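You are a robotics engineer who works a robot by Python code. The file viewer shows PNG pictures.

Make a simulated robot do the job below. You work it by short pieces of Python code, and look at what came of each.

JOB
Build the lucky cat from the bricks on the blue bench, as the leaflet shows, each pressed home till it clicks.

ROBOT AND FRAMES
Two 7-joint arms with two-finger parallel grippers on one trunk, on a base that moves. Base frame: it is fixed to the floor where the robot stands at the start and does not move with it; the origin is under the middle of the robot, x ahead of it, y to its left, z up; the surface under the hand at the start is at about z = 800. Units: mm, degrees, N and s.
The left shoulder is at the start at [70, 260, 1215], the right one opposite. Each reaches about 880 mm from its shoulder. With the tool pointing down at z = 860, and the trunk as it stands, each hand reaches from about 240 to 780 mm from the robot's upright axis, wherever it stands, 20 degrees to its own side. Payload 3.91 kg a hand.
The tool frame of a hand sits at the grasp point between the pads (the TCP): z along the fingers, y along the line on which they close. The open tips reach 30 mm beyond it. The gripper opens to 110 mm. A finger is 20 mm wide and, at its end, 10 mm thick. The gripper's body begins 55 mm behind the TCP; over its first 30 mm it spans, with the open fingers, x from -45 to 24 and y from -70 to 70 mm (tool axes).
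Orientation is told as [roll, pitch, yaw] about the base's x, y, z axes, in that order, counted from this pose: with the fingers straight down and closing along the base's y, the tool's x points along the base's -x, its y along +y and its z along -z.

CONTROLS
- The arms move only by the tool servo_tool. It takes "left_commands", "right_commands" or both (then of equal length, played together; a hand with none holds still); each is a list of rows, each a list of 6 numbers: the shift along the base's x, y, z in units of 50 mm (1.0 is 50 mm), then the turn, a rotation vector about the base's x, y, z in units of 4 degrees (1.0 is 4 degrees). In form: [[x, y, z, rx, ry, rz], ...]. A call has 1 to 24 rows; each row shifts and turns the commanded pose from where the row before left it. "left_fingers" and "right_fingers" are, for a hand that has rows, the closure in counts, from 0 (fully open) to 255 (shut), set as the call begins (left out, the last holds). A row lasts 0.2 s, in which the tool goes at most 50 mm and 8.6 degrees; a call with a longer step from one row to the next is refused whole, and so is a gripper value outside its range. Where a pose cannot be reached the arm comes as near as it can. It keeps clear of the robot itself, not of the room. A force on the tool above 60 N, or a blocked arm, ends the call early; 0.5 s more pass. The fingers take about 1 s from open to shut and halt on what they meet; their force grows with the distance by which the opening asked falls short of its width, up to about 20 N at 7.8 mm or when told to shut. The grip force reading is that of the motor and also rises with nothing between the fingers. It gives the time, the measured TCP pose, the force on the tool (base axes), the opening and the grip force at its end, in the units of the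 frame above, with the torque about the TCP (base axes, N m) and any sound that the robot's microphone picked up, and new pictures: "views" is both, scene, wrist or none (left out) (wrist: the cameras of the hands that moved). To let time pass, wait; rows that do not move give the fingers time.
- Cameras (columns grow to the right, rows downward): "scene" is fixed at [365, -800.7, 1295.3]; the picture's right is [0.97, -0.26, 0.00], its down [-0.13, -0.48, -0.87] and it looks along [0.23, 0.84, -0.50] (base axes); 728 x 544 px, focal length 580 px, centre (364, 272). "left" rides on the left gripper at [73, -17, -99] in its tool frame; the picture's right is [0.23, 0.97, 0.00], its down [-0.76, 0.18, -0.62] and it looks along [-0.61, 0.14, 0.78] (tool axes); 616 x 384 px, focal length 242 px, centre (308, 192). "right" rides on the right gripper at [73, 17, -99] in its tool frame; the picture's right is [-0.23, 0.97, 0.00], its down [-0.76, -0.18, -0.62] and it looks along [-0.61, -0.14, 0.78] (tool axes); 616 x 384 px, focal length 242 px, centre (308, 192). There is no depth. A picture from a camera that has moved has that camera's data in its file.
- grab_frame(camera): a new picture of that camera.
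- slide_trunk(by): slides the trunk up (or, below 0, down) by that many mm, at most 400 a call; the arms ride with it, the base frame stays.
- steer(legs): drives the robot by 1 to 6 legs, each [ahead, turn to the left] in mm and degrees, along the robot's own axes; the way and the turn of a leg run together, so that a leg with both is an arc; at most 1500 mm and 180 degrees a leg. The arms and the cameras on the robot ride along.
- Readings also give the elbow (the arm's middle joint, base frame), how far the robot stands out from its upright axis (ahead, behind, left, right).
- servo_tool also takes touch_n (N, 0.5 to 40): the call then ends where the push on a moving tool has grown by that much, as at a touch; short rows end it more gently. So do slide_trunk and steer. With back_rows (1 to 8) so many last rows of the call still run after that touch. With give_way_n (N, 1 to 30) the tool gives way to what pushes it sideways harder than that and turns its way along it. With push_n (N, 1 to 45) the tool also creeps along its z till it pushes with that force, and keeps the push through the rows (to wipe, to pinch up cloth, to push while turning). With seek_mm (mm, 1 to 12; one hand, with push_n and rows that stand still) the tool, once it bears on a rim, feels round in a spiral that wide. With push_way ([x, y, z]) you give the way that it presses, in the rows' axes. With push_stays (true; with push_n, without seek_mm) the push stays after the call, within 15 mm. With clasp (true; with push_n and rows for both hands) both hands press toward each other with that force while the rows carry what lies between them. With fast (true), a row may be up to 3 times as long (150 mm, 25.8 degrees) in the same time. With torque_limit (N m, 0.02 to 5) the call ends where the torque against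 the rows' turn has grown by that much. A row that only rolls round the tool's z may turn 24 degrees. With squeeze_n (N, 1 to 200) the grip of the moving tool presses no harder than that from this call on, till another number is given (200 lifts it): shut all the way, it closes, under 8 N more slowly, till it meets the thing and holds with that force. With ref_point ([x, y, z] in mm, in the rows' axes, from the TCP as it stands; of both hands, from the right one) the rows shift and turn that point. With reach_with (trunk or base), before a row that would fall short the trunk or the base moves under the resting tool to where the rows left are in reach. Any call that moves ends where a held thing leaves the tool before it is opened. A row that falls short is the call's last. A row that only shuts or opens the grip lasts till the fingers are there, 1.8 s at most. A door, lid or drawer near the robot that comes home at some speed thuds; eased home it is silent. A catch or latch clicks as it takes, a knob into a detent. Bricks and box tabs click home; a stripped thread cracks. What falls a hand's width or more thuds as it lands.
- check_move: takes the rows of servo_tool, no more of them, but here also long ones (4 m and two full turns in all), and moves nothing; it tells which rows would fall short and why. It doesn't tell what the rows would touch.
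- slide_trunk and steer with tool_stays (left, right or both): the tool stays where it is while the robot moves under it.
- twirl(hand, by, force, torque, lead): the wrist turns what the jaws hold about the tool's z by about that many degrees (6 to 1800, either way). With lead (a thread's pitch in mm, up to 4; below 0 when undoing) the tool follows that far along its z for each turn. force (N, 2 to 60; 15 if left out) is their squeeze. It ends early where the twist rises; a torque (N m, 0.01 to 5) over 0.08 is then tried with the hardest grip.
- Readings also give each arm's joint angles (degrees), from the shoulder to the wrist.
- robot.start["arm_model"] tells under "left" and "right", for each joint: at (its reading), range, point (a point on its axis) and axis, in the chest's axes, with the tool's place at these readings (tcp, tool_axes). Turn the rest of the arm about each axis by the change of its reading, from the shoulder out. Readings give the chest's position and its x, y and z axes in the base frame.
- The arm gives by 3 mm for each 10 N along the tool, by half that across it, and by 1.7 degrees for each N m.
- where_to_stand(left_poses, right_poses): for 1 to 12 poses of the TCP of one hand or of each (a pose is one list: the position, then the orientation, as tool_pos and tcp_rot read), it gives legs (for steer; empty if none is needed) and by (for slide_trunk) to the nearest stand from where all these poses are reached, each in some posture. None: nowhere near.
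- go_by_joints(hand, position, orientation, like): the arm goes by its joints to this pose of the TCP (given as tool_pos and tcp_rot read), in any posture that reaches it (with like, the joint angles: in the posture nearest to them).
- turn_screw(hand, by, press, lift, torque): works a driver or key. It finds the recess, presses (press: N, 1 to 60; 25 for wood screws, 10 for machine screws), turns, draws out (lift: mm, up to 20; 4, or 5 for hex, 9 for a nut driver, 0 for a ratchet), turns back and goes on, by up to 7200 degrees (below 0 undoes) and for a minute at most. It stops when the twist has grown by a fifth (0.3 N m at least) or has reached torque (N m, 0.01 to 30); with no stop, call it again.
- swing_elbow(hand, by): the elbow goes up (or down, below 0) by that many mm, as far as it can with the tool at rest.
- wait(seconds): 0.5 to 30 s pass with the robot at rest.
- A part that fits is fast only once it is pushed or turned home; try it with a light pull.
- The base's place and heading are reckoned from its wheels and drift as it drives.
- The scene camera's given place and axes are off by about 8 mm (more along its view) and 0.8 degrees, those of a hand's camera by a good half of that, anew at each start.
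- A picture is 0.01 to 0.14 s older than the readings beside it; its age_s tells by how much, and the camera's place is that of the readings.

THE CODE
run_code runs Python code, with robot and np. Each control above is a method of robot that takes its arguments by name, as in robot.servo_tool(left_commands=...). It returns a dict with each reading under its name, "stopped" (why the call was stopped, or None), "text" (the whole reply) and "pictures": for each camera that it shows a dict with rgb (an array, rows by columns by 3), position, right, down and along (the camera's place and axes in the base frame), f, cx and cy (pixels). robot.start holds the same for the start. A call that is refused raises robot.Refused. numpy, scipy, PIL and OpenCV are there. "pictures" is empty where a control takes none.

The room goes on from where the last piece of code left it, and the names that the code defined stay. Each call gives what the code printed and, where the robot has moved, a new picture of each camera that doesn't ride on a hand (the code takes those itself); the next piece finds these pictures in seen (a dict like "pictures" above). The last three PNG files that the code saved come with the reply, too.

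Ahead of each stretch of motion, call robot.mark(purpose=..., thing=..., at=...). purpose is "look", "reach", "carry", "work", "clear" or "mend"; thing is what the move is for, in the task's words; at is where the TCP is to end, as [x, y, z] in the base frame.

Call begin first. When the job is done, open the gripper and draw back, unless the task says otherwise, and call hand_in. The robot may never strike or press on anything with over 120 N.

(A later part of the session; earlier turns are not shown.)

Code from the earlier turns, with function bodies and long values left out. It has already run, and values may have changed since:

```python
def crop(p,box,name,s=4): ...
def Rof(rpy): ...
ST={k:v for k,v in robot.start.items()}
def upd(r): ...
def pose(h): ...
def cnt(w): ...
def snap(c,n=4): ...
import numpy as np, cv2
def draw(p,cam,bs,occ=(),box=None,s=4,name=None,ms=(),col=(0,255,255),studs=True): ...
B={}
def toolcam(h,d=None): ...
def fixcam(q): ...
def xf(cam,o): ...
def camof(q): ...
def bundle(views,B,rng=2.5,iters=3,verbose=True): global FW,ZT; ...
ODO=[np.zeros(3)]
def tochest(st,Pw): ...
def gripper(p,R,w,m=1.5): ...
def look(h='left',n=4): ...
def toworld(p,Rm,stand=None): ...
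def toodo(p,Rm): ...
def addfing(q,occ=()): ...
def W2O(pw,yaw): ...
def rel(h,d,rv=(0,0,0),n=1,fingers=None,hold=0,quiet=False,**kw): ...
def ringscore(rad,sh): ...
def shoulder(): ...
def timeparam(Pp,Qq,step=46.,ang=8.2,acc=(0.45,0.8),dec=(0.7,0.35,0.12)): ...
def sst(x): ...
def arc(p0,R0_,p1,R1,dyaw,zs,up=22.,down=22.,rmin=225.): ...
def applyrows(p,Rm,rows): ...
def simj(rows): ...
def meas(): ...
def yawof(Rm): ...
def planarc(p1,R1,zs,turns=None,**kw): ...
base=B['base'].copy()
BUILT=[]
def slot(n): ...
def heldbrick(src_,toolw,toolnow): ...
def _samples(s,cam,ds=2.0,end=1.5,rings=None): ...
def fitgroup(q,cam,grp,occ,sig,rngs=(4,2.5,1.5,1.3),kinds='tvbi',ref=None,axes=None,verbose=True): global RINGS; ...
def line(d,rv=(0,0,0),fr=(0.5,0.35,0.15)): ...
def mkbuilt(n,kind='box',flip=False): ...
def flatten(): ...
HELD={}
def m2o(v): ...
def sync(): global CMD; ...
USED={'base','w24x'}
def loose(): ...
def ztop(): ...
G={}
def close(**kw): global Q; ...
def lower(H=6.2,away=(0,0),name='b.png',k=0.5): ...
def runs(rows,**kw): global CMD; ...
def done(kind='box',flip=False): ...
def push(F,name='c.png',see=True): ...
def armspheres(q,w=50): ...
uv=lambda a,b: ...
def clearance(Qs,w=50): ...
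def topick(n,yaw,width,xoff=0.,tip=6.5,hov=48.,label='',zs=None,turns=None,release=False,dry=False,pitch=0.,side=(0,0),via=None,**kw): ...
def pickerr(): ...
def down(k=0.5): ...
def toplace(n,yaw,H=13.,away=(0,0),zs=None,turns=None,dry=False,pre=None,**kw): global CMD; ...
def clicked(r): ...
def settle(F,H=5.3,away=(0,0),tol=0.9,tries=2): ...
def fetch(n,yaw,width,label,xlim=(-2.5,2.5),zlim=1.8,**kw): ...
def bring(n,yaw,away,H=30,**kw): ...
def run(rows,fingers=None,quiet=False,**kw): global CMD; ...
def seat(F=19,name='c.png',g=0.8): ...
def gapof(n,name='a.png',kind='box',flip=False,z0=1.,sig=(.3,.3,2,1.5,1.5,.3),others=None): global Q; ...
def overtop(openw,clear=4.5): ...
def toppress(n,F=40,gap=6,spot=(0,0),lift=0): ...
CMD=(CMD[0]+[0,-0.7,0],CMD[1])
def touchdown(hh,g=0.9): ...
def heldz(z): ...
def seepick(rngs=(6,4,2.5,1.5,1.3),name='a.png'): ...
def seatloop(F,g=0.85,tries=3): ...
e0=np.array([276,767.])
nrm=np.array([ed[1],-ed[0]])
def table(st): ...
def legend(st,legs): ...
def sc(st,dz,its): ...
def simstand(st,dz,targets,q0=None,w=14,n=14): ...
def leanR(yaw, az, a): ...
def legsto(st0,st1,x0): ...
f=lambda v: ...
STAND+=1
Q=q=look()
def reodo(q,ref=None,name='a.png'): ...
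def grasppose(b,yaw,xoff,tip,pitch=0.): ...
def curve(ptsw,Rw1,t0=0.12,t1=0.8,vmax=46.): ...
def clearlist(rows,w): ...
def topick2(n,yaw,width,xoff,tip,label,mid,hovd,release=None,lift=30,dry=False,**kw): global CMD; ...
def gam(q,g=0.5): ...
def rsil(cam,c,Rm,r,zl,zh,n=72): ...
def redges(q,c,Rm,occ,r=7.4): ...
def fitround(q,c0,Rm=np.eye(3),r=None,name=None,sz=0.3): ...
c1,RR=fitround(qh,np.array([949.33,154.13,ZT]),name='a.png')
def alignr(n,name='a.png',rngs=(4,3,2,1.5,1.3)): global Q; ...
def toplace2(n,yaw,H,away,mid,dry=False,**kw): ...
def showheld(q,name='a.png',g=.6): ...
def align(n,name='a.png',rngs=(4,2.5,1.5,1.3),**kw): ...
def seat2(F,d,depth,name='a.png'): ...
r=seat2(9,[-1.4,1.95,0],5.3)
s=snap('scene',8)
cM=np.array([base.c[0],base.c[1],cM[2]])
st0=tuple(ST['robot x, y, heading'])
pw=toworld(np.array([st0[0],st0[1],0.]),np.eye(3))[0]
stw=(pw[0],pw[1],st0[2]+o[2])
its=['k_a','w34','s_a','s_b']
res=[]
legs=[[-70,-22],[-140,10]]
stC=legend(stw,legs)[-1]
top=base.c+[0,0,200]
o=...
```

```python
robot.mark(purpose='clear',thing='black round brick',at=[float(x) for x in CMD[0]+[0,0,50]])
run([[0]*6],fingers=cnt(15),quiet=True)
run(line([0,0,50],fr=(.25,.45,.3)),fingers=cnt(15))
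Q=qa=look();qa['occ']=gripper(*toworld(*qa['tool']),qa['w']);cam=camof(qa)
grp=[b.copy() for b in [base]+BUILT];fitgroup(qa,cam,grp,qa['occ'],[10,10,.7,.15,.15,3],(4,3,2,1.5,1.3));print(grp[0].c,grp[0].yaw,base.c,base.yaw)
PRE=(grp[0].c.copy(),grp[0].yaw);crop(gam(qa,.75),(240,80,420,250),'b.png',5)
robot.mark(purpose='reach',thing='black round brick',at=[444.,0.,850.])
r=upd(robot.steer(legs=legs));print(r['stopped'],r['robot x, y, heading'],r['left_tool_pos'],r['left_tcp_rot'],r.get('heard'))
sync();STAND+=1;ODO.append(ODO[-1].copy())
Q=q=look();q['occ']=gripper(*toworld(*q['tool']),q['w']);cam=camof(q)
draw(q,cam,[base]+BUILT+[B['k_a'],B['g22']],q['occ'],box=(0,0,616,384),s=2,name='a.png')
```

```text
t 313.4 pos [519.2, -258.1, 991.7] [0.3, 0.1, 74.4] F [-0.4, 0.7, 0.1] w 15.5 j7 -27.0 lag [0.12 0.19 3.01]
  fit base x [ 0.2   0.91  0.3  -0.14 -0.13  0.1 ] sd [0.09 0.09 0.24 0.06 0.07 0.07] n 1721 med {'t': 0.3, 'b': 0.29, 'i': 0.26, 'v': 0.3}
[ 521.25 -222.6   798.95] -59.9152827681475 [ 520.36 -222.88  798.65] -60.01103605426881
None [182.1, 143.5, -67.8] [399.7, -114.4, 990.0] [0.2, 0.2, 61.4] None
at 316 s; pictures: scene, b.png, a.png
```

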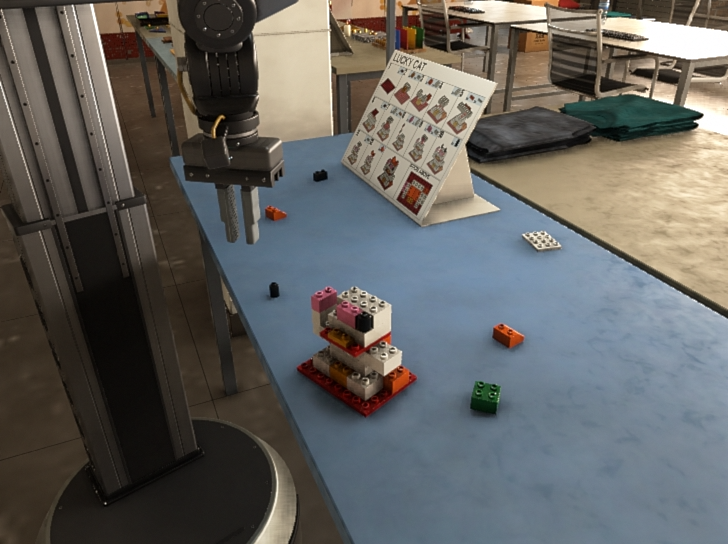

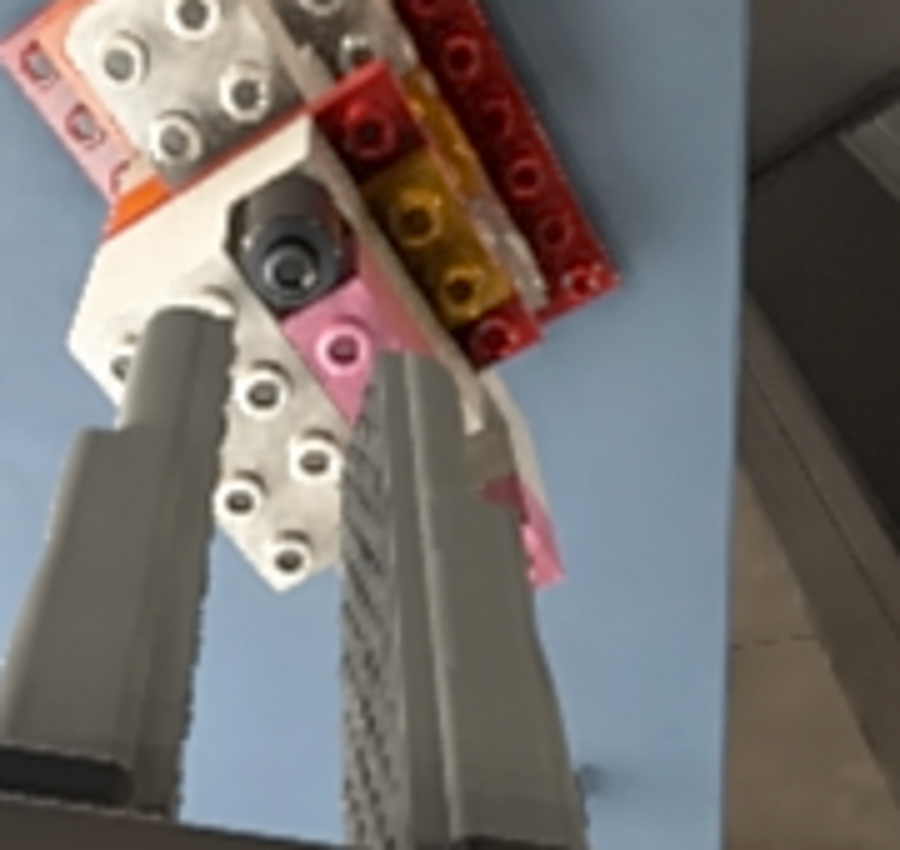

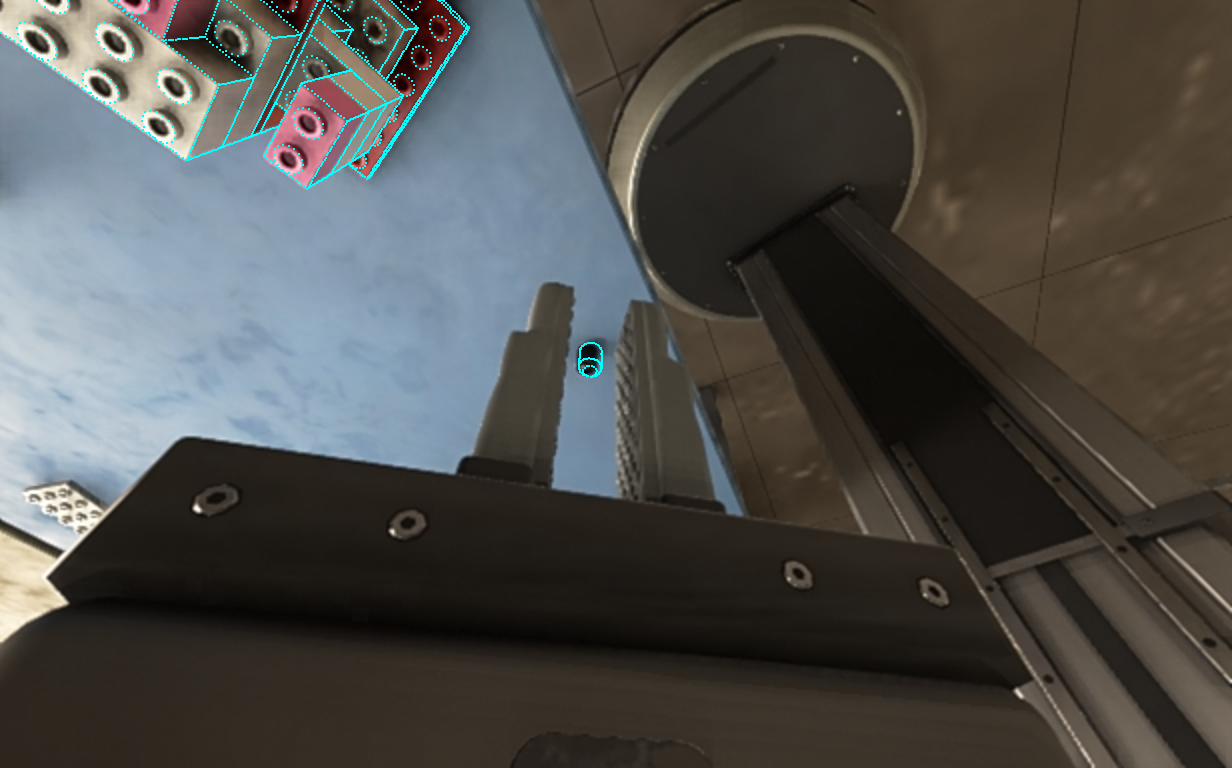

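```python
def topick2(n,yaw,width,xoff,tip,label,mid,hovd,release=None,lift=30,dry=False,**kw):
    global CMD
    b=B[n];pw,Rw=grasppose(b,yaw,xoff,tip);keep=CMD
    CMD=(keep[0]+[0,0,lift],keep[1]);p0=toworld(*CMD)[0]
    pts=mid(p0,pw)+[pw+hovd];rows=curve(pts,Rw,**kw);CMD=keep
    if lift: rows=line([0,0,lift],fr=(.35,.65))+rows
    cl,Qs=clearlist(rows,width);txt=robot.check_move(left_commands=rows)['text'];print(len(rows),'clear',min(cl),Qs[-1].round(),txt)
    if dry: print(np.round(np.cumsum(np.array(rows)[:,:3],0)*50+CMD[0]))
    if dry or min(cl)<15 or 'every row' not in txt: return False
    G.update(n=n,dy=yaw-b.yaw,xoff=xoff,tip=tip,width=width,label=label,pitch=0.,want=Rw.T@(b.c-pw))
    if release:
        robot.mark(purpose='clear',thing=G.get('last',label),at=[float(x) for x in CMD[0]])
        run([[0]*6],fingers=cnt(release),quiet=True)
    robot.mark(purpose='reach',thing=label,at=[float(x) for x in toodo(pw,Rw)[0]]);G['last']=label
    run(rows,fingers=cnt(width));seepick();return True
ok=topick2('k_a',30,26,-5.3,20.5,'black round brick',lambda p0,pw:[pw+[-15,-45,75],pw+[-2,-5,34]],[0,0,17],lift=0,t0=0,t1=.85)
if ok:
    c1,_=fitround(Q,B['k_a'].c,r=RR,name='b.png')
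```

```text
7 clear 340.6 [  62.   19. -132.  119.  -55.  -47.  -77.] every row is in reach
 t 318.1 pos [440.0, -3.3, 866.6] [-0.1, 0.3, 29.4] F [-1.1, 0.3, -0.4] w 25.2 j7 -79.4 lag [ 1.76 -1.2   0.45]
  fit k_a x [ 1.96 -1.26 -0.16  0.   -0.01  0.  ] sd [0.42 0.15 0.67 0.15 0.15 0.  ] n 54 med {'t': 0.28, 'b': 0.3, 'i': 0.3, 'v': 0.32}
  brick in tool [-6.56  1.21 67.9 ] yaw err -0.13 world [446.76   4.7  798.49] 34.7
  round n 58 r 7.52 rms px 0.4 world [446.72   4.31 797.44] in tool [-6.34  0.88 68.95]
at 318 s; pictures: scene, a.png, b.png
```

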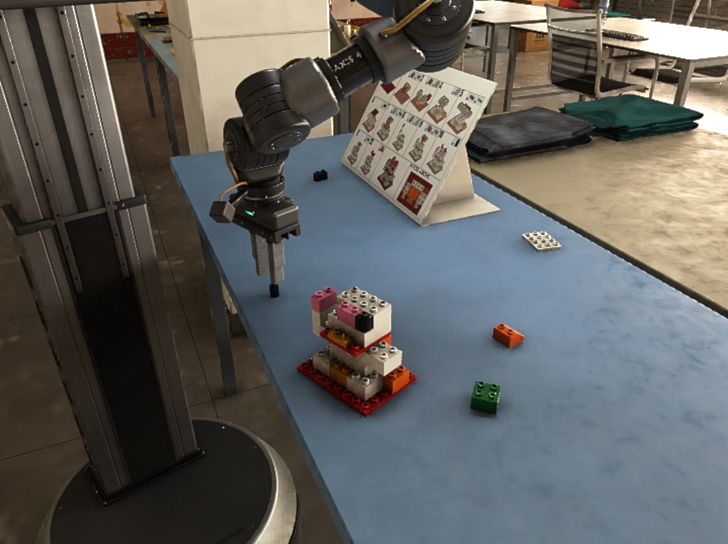

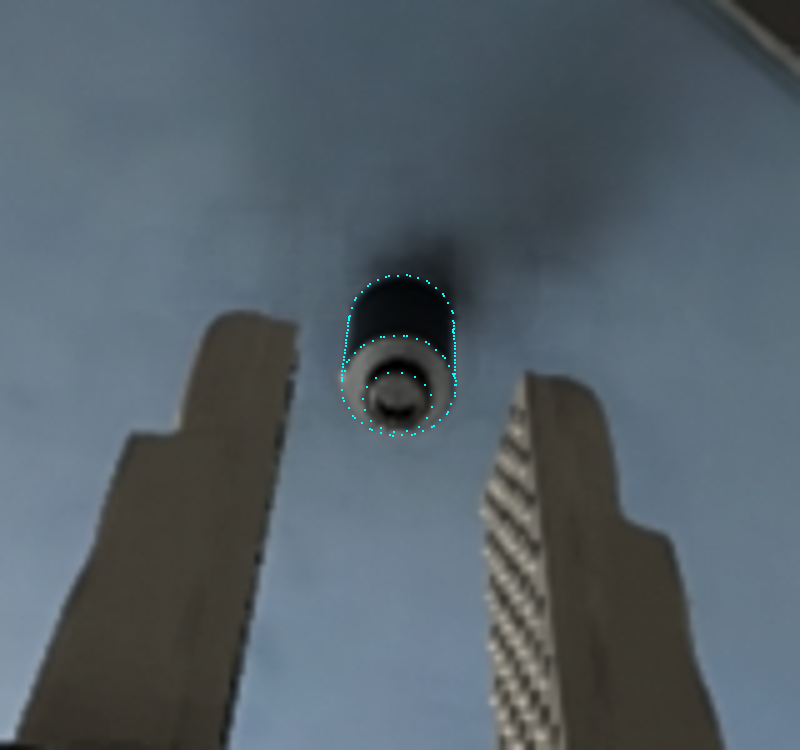

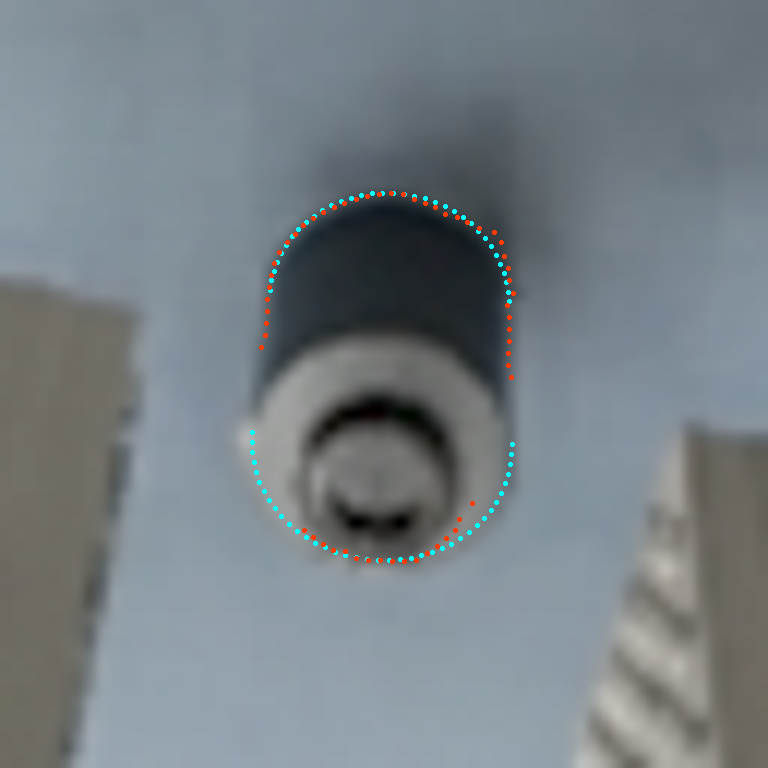

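```python
pm,Rm=pose('left');d=Rm@(np.array([-6.4,1.05,67.9])-[-5.4,0,57.2])+0.5*np.clip((pm-CMD[0])*[1,1,0],-3,3);print(d)
run(line(d),fingers=cnt(12.8))
seepick((3,2.5,1.5,1.3),'a.png');c1,_=fitround(Q,B['k_a'].c,r=RR,name='b.png',sz=.1)
```

```text
[  1.06   0.85 -10.71]
 t 319.0 pos [439.0, -2.1, 855.6] [0.0, 0.2, 29.4] F [-0.3, 0.1, -0.2] w 13.5 j7 -82.4 lag [-0.57 -0.67  0.09]
  fit k_a x [-1.04 -0.34 -0.08  0.   -0.    0.  ] sd [0.49 0.18 0.69 0.15 0.15 0.  ] n 29 med {'t': 0.31, 'b': 0.49, 'i': 0.31, 'v': 0.02}
  brick in tool [-5.31 -0.76 56.64] yaw err 0.03 world [446.1    3.83 798.57] 34.7
  round n 52 r 7.46 rms px 0.36 world [445.59   3.51 798.61] in tool [-4.7  -0.78 56.6 ]
at 319 s; pictures: scene, a.png, b.png
```

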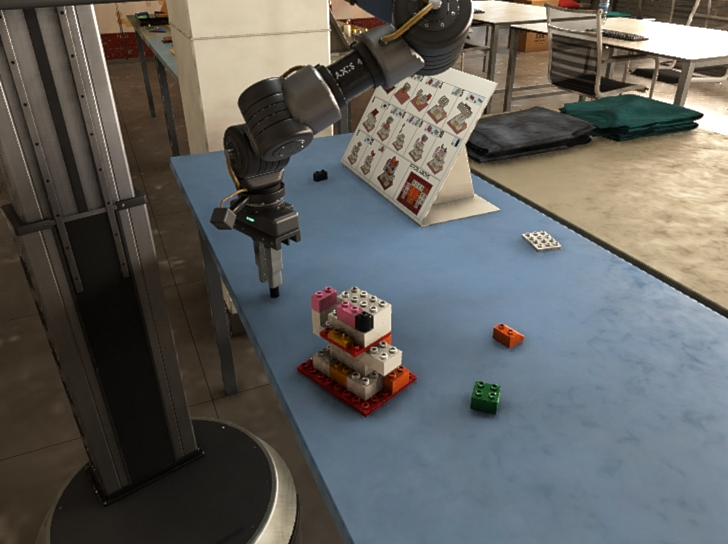

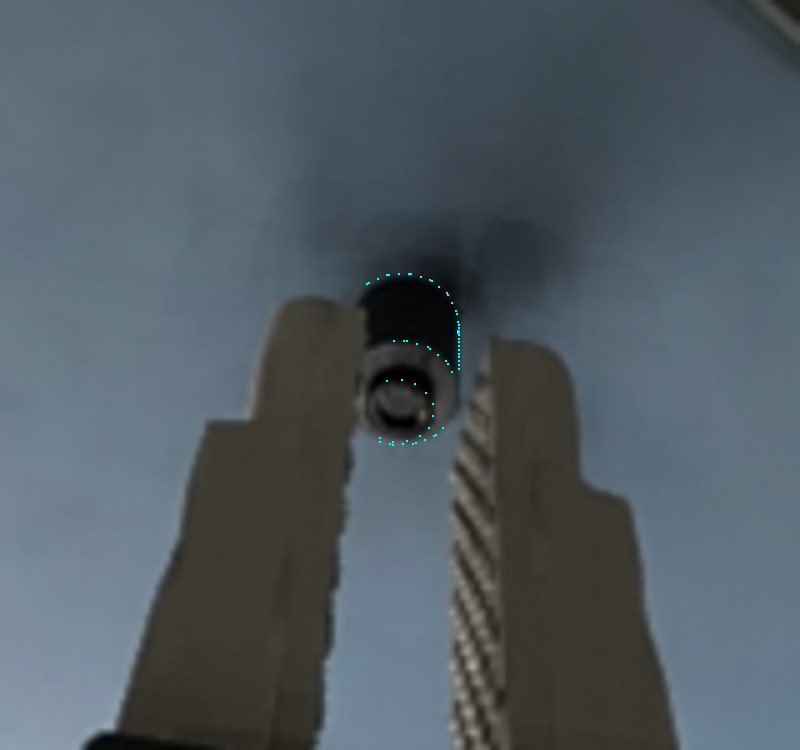

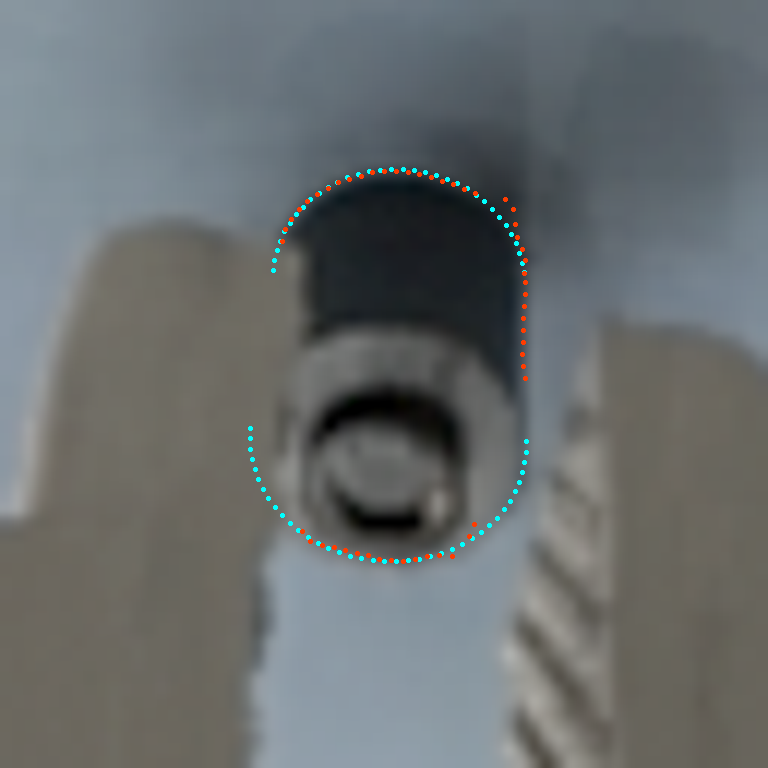

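```python
pm,Rm=pose('left');d=Rm@np.array([0.5,-0.55,0])
r=runs(line(d+[0,0,-1.5],fr=(1,))+line([0,0,-9],fr=[1/7]*7),touch_n=2.5)
seepick((3,2.5,1.5,1.3),'a.png');c1,_=fitround(Q,B['k_a'].c,r=RR,name='a.png',sz=.1)
pt,Rt=toworld(*Q['tool']);it=Rt.T@(c1-pt)
if r['stopped'] and it[2]<52 and abs(it[1])<1.5 and -7.2<it[0]<-4.2:
    r=run([[0]*6],fingers=255);print(r['left_gripper_force'])
    q3=look(n=8);pt,Rt=toworld(*q3['tool']);Rup=Rt@np.diag([-1,1,-1.])
    c3,_=fitround(q3,pt+Rt@[it[0],0,50.5],Rm=Rup,r=RR,name='b.png',sz=.1)
```

```text
t 320.9 pos [440.4, -2.7, 848.9] [0.0, 0.3, 29.4] F [-0.3, 0.4, 1.3] w 13.5 j7 -85.0 lag [ 1.08 -0.45  3.87]
   >> stopped in row 7 (left hand): the force on the tool changed by as much as was asked; the commanded pose now lies on the row's line, as far along as th
  fit k_a x [ 0.69 -0.36 -0.06  0.    0.   -0.  ] sd [0.59 0.34 0.69 0.15 0.15 0.  ] n 16 med {'t': 0.52, 'b': 0.45, 'i': 0.36}
  brick in tool [-4.94  0.65 49.79] yaw err -0.08 world [446.88   3.93 798.6 ] 34.7
  round n 37 r 7.52 rms px 0.18 world [446.48   3.79 798.62] in tool [-4.53  0.72 49.77]
 t 321.5 pos [440.2, -3.6, 848.9] [0.0, 0.2, 29.4] F [0.0, 0.7, 2.4] w 8.3 j7 -84.7 lag [ 0.88 -1.35  0.  ]
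19.7
  round n 22 r 7.54 rms px 0.3 world [446.12   2.76 797.75] in tool [-4.92  0.03 50.51]
at 322 s; pictures: scene, a.png, b.png
```

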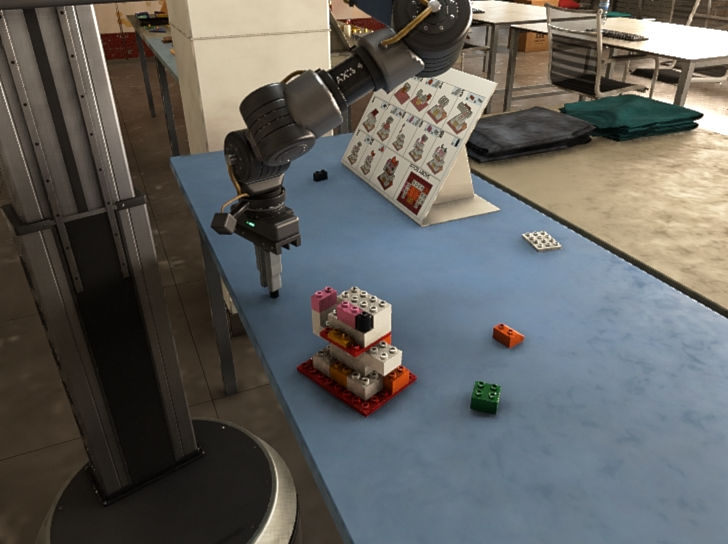

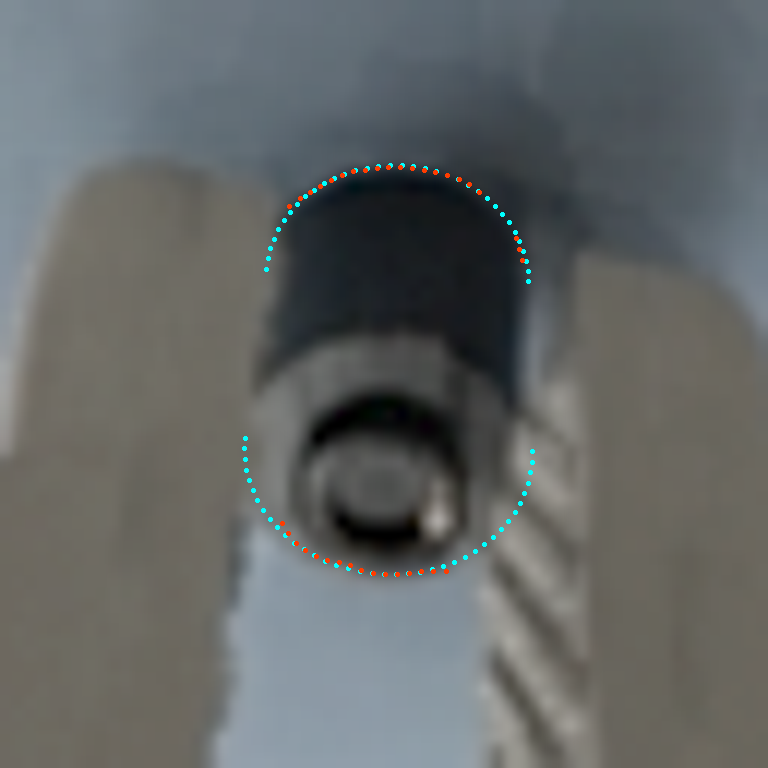

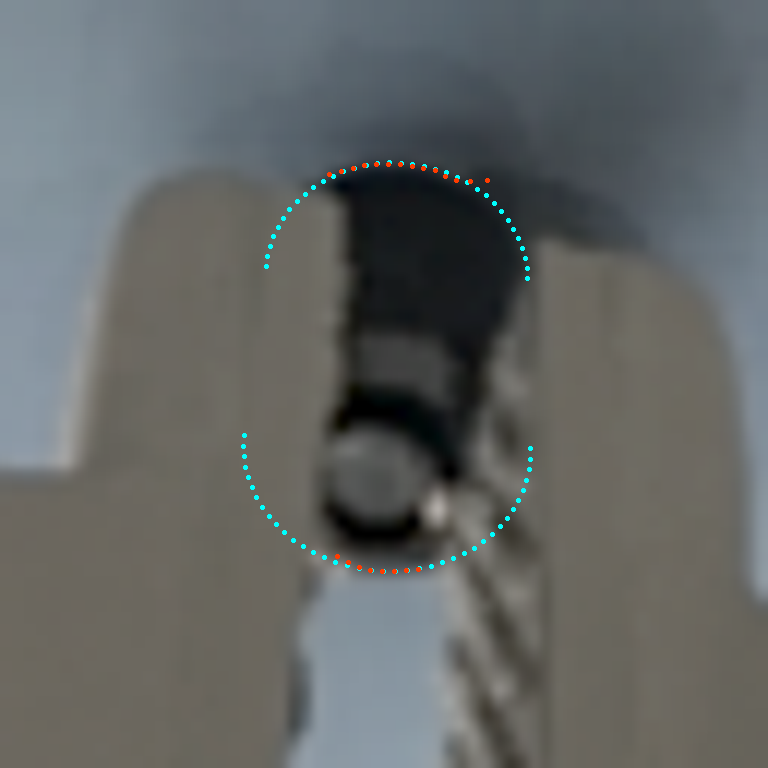

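```python
h=B['k_a'].copy();h.c=np.array([-4.95,0,50.4]);h.R=np.diag([-1,1,-1.]);HELD['b']=h;USED.add('k_a')
ok=toplace2('k1',base.yaw+45,29,(-2.2,-2.2),lambda p0,p1:[p0+[1,-2,25],p0+[14,-50,100],p1+[-22,75,16],p1+[-3,10,9]],t0=.1,t1=.85)
if ok:
    e_,er=alignr('k1',rngs=(6,4,3,2,1.5,1.3))
    if np.abs(e_[:2]).max()<8: lower(H=6.5,away=(-1.4,-1.4));showheld(Q,'c.png')
```

```text
10 clear [309. 330. 356. 376. 391.] [  80.   20. -114.  104.  -65.  -16. -136.] every row is in reach
 t 323.9 pos [490.3, -209.5, 969.5] [0.1, -0.1, -15.6] F [-0.1, 0.3, 0.3] w 8.5 j7 -135.4 lag [ 0.45 -0.86  1.85]
  fit base x [ 0.94  0.3  -0.24 -0.11  0.01  0.1 ] sd [0.06 0.08 0.2  0.07 0.06 0.06] n 1648 med {'t': 0.3, 'b': 0.23, 'i': 0.23, 'v': 0.28}
  ERR [-2.54 -1.2  30.29] tilt [0.22 0.02 0.  ] model [ 520.97 -223.59  798.39] -59.91
 t 325.3 pos [491.8, -209.7, 944.7] [0.1, -0.1, -15.5] F [0.0, -0.2, 0.2] w 8.5 j7 -138.4 lag [0.82 0.07 0.56]
  fit base x [ 0.17  0.68  0.17 -0.16 -0.04 -0.02] sd [0.06 0.08 0.17 0.06 0.05 0.06] n 1569 med {'t': 0.31, 'b': 0.23, 'i': 0.23, 'v': 0.25}
  ERR [-1.05 -1.74  5.36] tilt [0.22 0.05 0.  ] model [ 521.45 -223.58  798.82] -59.93
at 325 s; pictures: scene, a.png, b.png, c.png
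```

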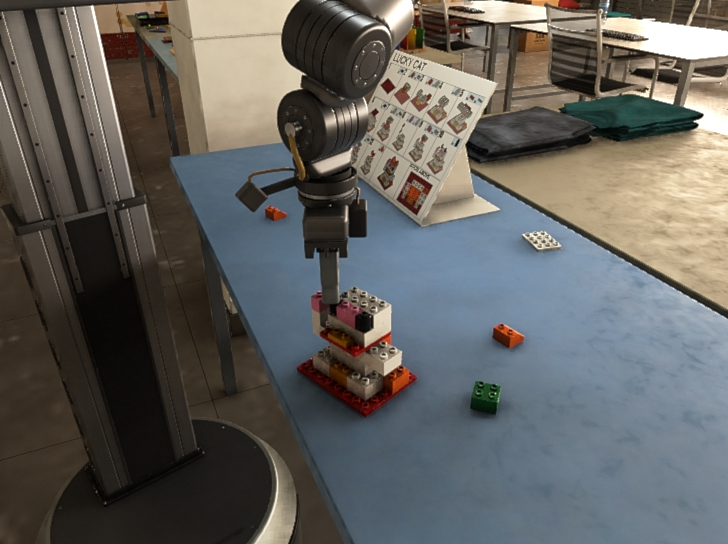

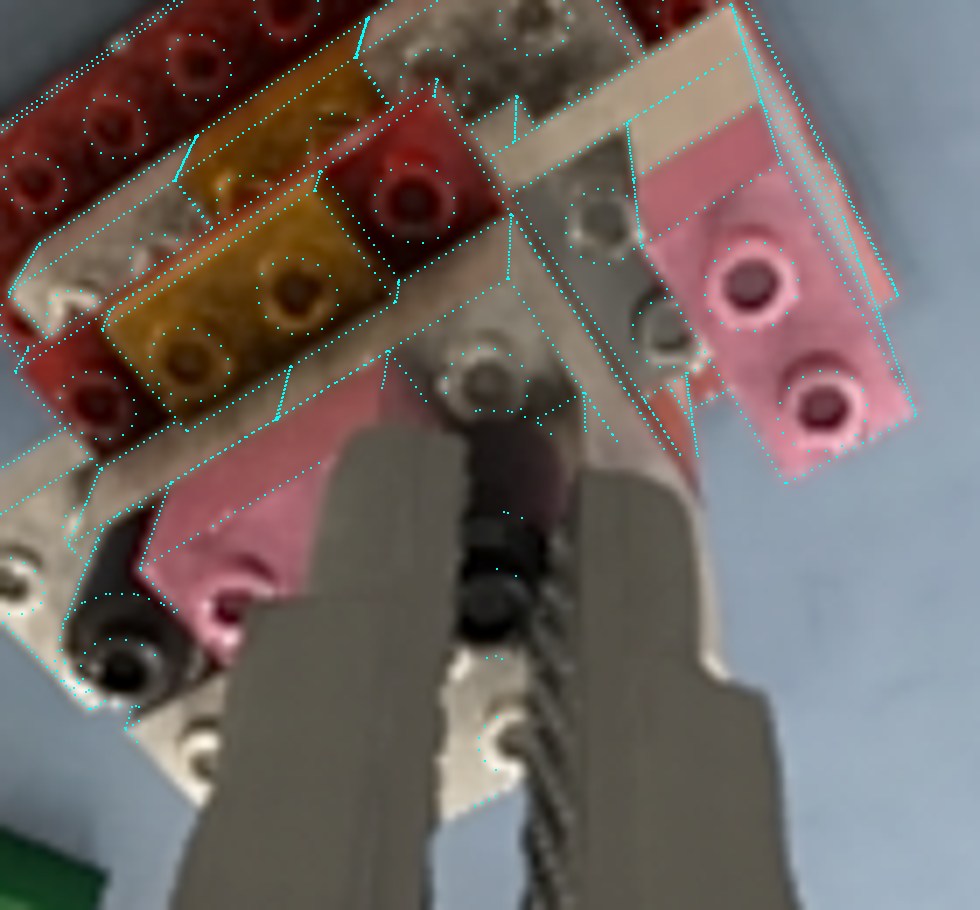

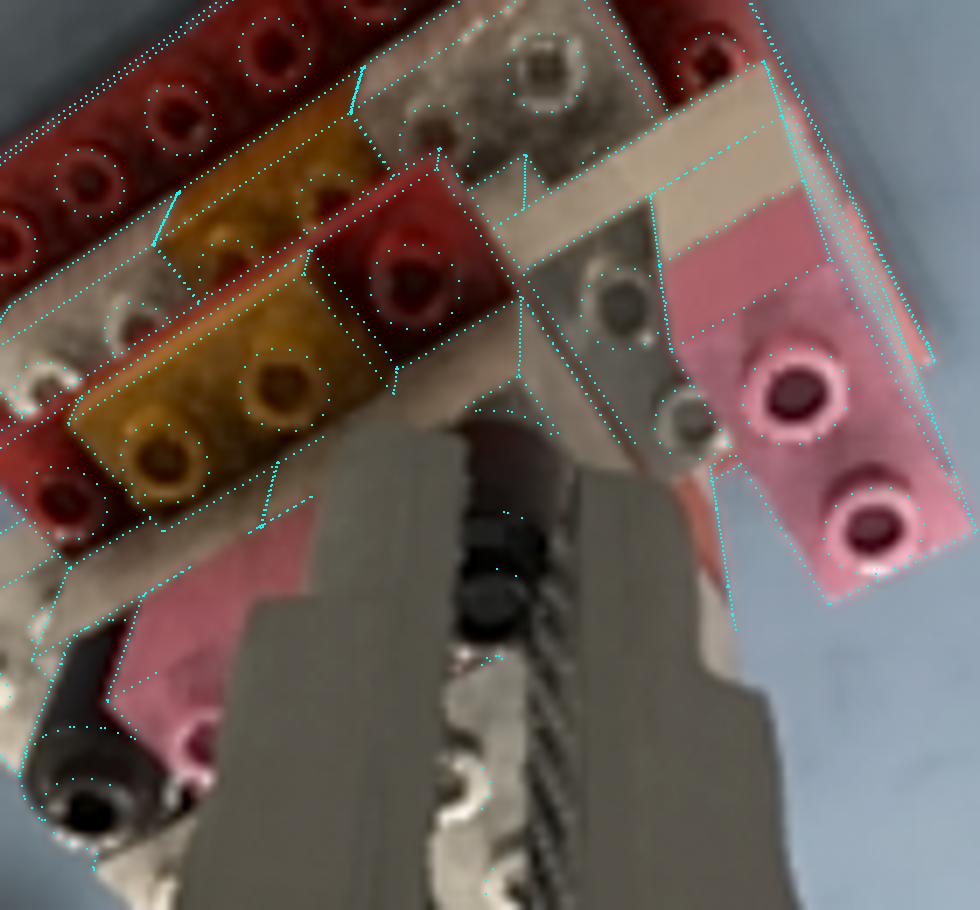

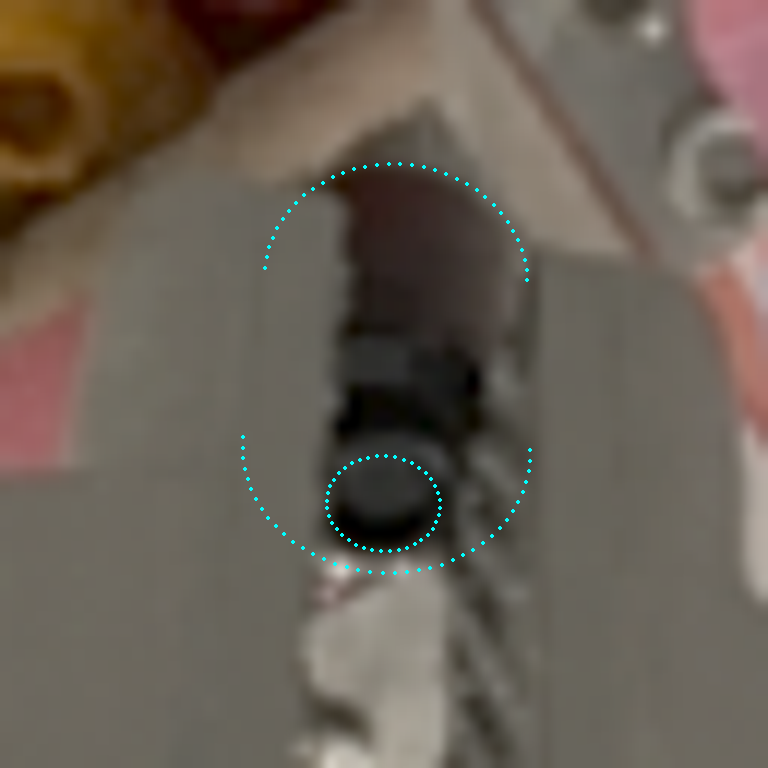

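```python
r=seat2(9,[1.2,1.8,0],5.4);print(clicked(r));showheld(Q,'b.png')
```

```text
t 327.8 pos [493.1, -210.2, 939.2] [0.1, -0.1, -15.5] F [-0.1, -0.8, 0.5] w 8.5 j7 -139.2 lag [-0.16 -0.28  6.98]
   >> heard: click
   >> stopped in row 10 (left hand): the force on the tool changed by as much as was asked; the commanded pose now lies on the row's line, as far along as t
  fit base x [ 0.37  0.02 -0.52 -0.08 -0.05  0.02] sd [0.06 0.08 0.17 0.06 0.06 0.06] n 1579 med {'t': 0.38, 'b': 0.18, 'i': 0.23, 'v': 0.25}
  ERR [-0.27 -0.71  0.18] tilt [ 0.26 -0.07  0.  ] model [ 521.59 -224.    798.14] -59.91
True
at 328 s; pictures: scene, a.png, b.png
```

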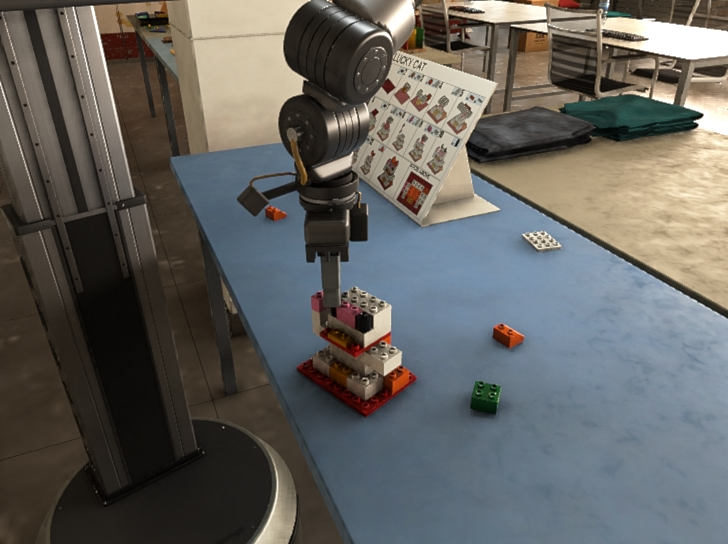

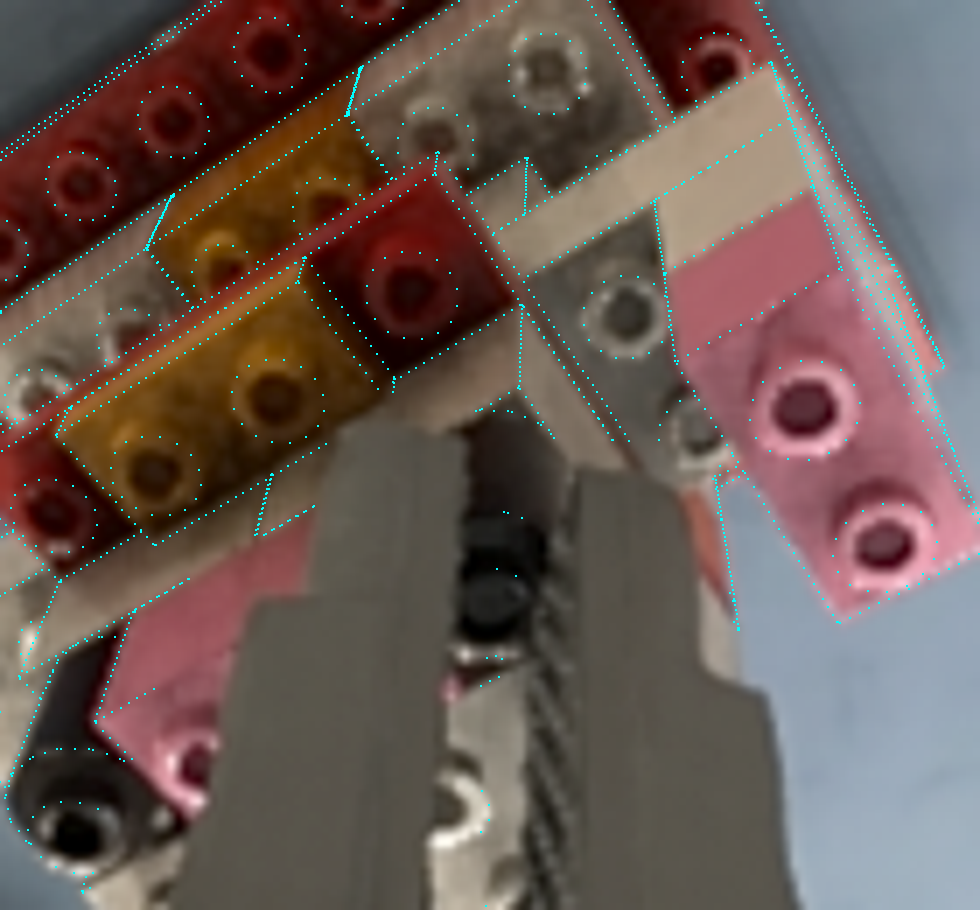

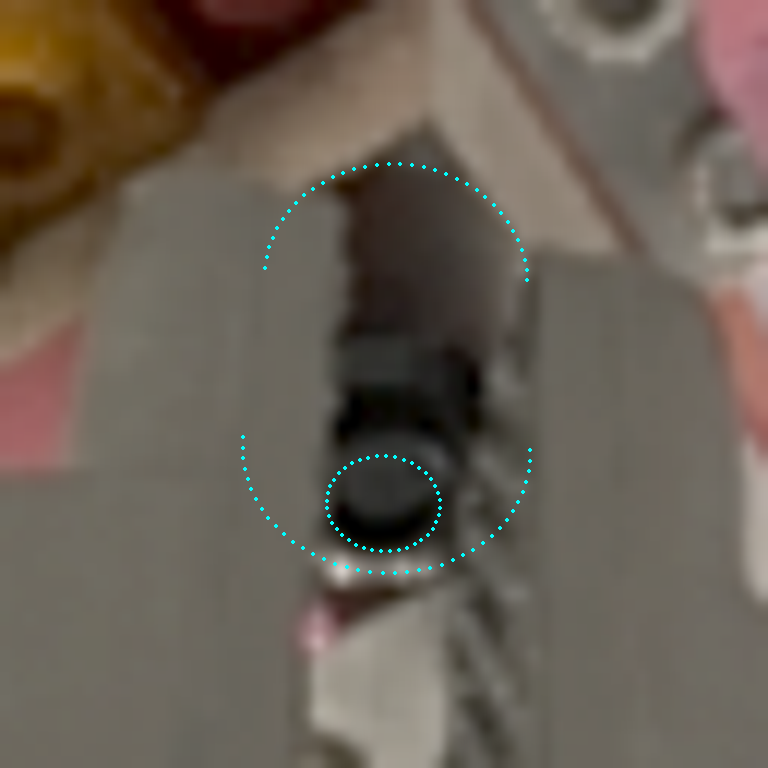

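```python
done('round');print(B['w34'].half(),B['w34'].yaw)
ok=topick2('w34',88,64,0,2.4,'white 3x4 plate',lambda p0,pw:[p0+[12,6,16],p0+[70,40,22],pw+[-150,-95,95],pw+[-25,-18,55]],[0,0,44],release=15,lift=22,t0=.03,t1=.9)
print(ok,pickerr(),G['eyaw'])
```

```text
(31.9, 23.9) 88.04381887875466
19 clear 100.0 [  61.   64. -114.   56.  -39.   14. -113.] every row is in reach
 t 332.8 pos [951.8, 38.0, 874.2] [0.2, 0.2, 87.1] F [-0.2, -0.3, 0.0] w 63.2 j7 -114.0 lag [ 0.64  0.33 -0.87]
  fit w34 x [ 1.01 -1.44 -0.66  0.    0.05 -0.31] sd [0.12 0.05 0.25 0.14 0.14 0.13] n 323 med {'t': 0.1, 'b': 0.21, 'i': 0.19, 'v': 0.28}
  brick in tool [-0.97  0.12 76.22] yaw err -0.05 world [953.78  48.25 797.99] 87.7
True [ -0.23   0.83 -43.82] -0.051497977356888214
at 333 s; pictures: scene, a.png
```

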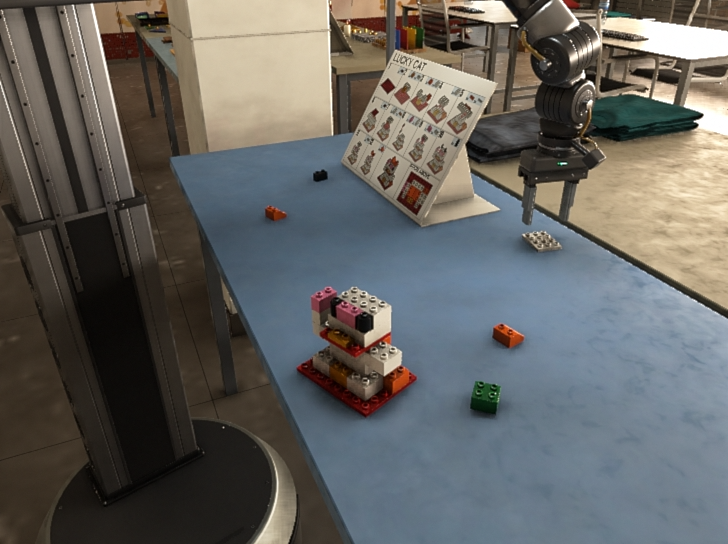

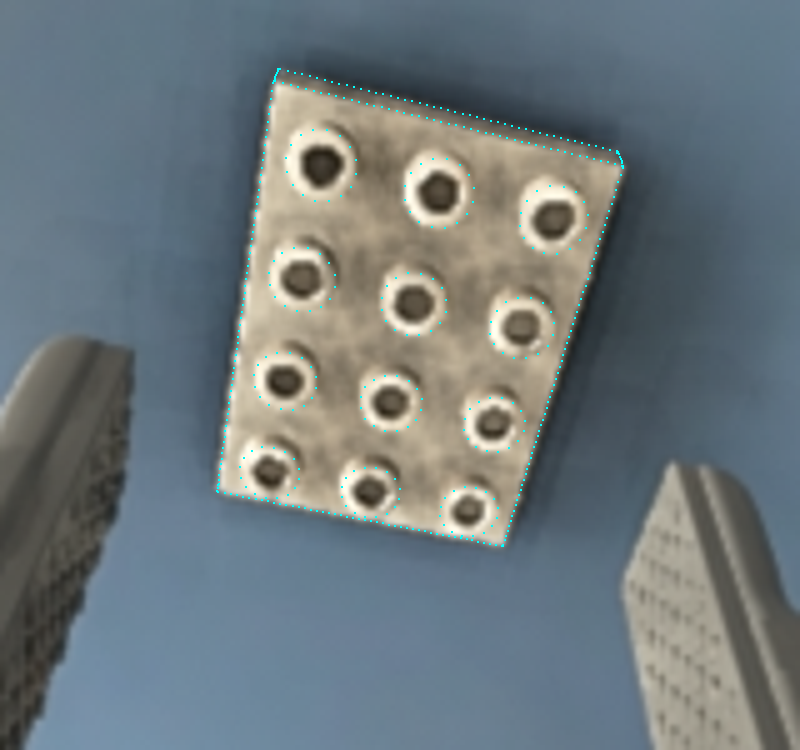

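```python
G['want']=G['want']+[0,0,0.4]
le=down()
if abs(le[0])<2.5 and abs(le[1])<4 and le[2]<1.2: close()
else: print('not yet')
```

```text
t 333.9 pos [954.4, 38.2, 832.2] [0.1, 0.3, 87.6] F [-0.6, -0.5, 0.9] w 63.2 j7 -113.2 lag [ 2.56 -0.47  0.68]
  fit w34 x [-0.34 -1.67  0.22  0.01  0.02 -0.13] sd [0.11 0.04 0.17 0.14 0.12 0.11] n 316 med {'t': 0.1, 'b': 0.36, 'i': 0.15, 'v': 0.15}
  brick in tool [-0.49  0.02 33.27] yaw err 0.46 world [955.44  47.84 798.88] 87.6
  left over [-0.49  0.02  0.47]
 t 335.0 pos [951.9, 38.5, 831.6] [0.2, 0.3, 87.6] F [0.5, -0.9, 0.9] w 47.1 j7 -113.1 lag [-0.32 -0.1  -0.02]
  fit w34 x [-0.1  -0.07 -0.11 -0.06 -0.09  0.36] sd [0.13 0.05 0.22 0.23 0.23 0.12] n 271 med {'t': 0.11, 'b': 0.27, 'i': 0.18, 'v': 0.27}
  held [-0.6  -0.07 33.16]
at 335 s; pictures: scene, b.png
```

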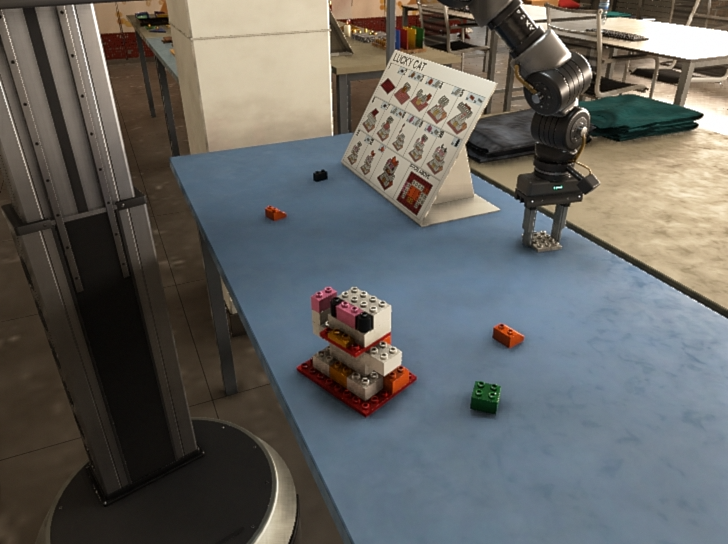

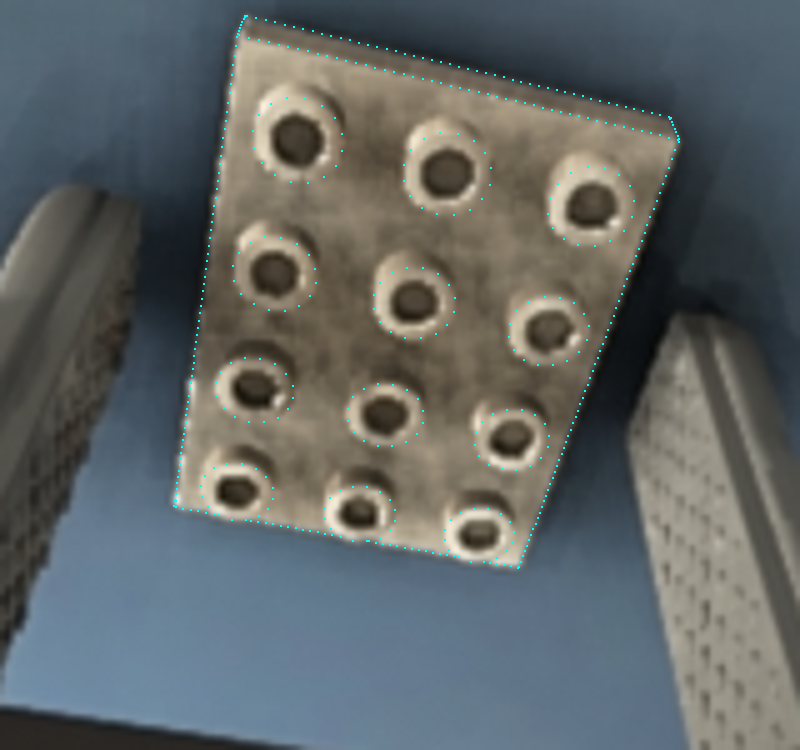

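```python
ok=toplace2('w34',base.yaw+180,13,(0,0),lambda p0,p1:[p0+[-3,-3,20],p0+[-70,-55,75],p1+[130,80,22],p1+[20,12,14]],t0=.1,t1=.8)
if ok:
    G['e']=align('w34',rngs=(6,4,2.5,1.5,1.3));e_,er=G['e']
    if np.abs(er).max()<2.5 and np.abs(e_[:2]).max()<8 and e_[2]>6: lower(H=6.2)
print(G['e'])
```

```text
15 clear [103. 112. 136. 160. 177.] [ 70.  25. -99.  95. -74. -20. -14.] every row is in reach
 t 338.6 pos [525.0, -227.7, 953.1] [0.1, 0.0, 119.3] F [0.0, 0.0, -0.3] w 47.1 j7 -12.9 lag [ 0.22 -2.14 -0.51]
  fit base x [-1.08  0.51 -0.2  -0.1  -0.17  0.28] sd [0.08 0.09 0.2  0.07 0.05 0.07] n 1045 med {'t': 0.39, 'b': 0.2, 'i': 0.29, 'v': 0.19}
  fit w34 x [-0.24 -0.    0.32 -0.02  0.13  0.03] sd [0.14 0.06 0.25 0.24 0.26 0.13] n 269 med {'t': 0.23, 'b': 0.21, 'i': 0.2, 'v': 0.23}
  ERR [ 3.27 -0.82 12.54] rot [ 0.28  0.33 -0.76] in tool [-0.83 -0.07 33.48] | model [ 521.51 -223.22  798.46] -59.63
 t 339.5 pos [522.9, -224.3, 944.9] [0.1, 0.1, 120.3] F [0.4, -0.3, -0.6] w 47.1 j7 -12.2 lag [-1.44 -0.73 -2.29]
  fit base x [-1.68 -1.1  -0.88 -0.01 -0.2  -0.16] sd [0.08 0.08 0.18 0.07 0.06 0.07] n 1078 med {'t': 0.38, 'b': 0.19, 'i': 0.31, 'v': 0.18}
  fit w34 x [-0.1  -0.02  0.15  0.03  0.29  0.08] sd [0.14 0.06 0.24 0.24 0.25 0.13] n 267 med {'t': 0.25, 'b': 0.09, 'i': 0.2, 'v': 0.12}
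  ERR [0.2  0.24 5.2 ] rot [0.09 0.17 0.3 ] in tool [-0.66 -0.1  33.31] | model [ 519.88 -222.65  797.78] -59.79
(array([0.2 , 0.24, 5.2 ]), array([0.09, 0.17, 0.3 ]))
at 340 s; pictures: scene, a.png, b.png
```

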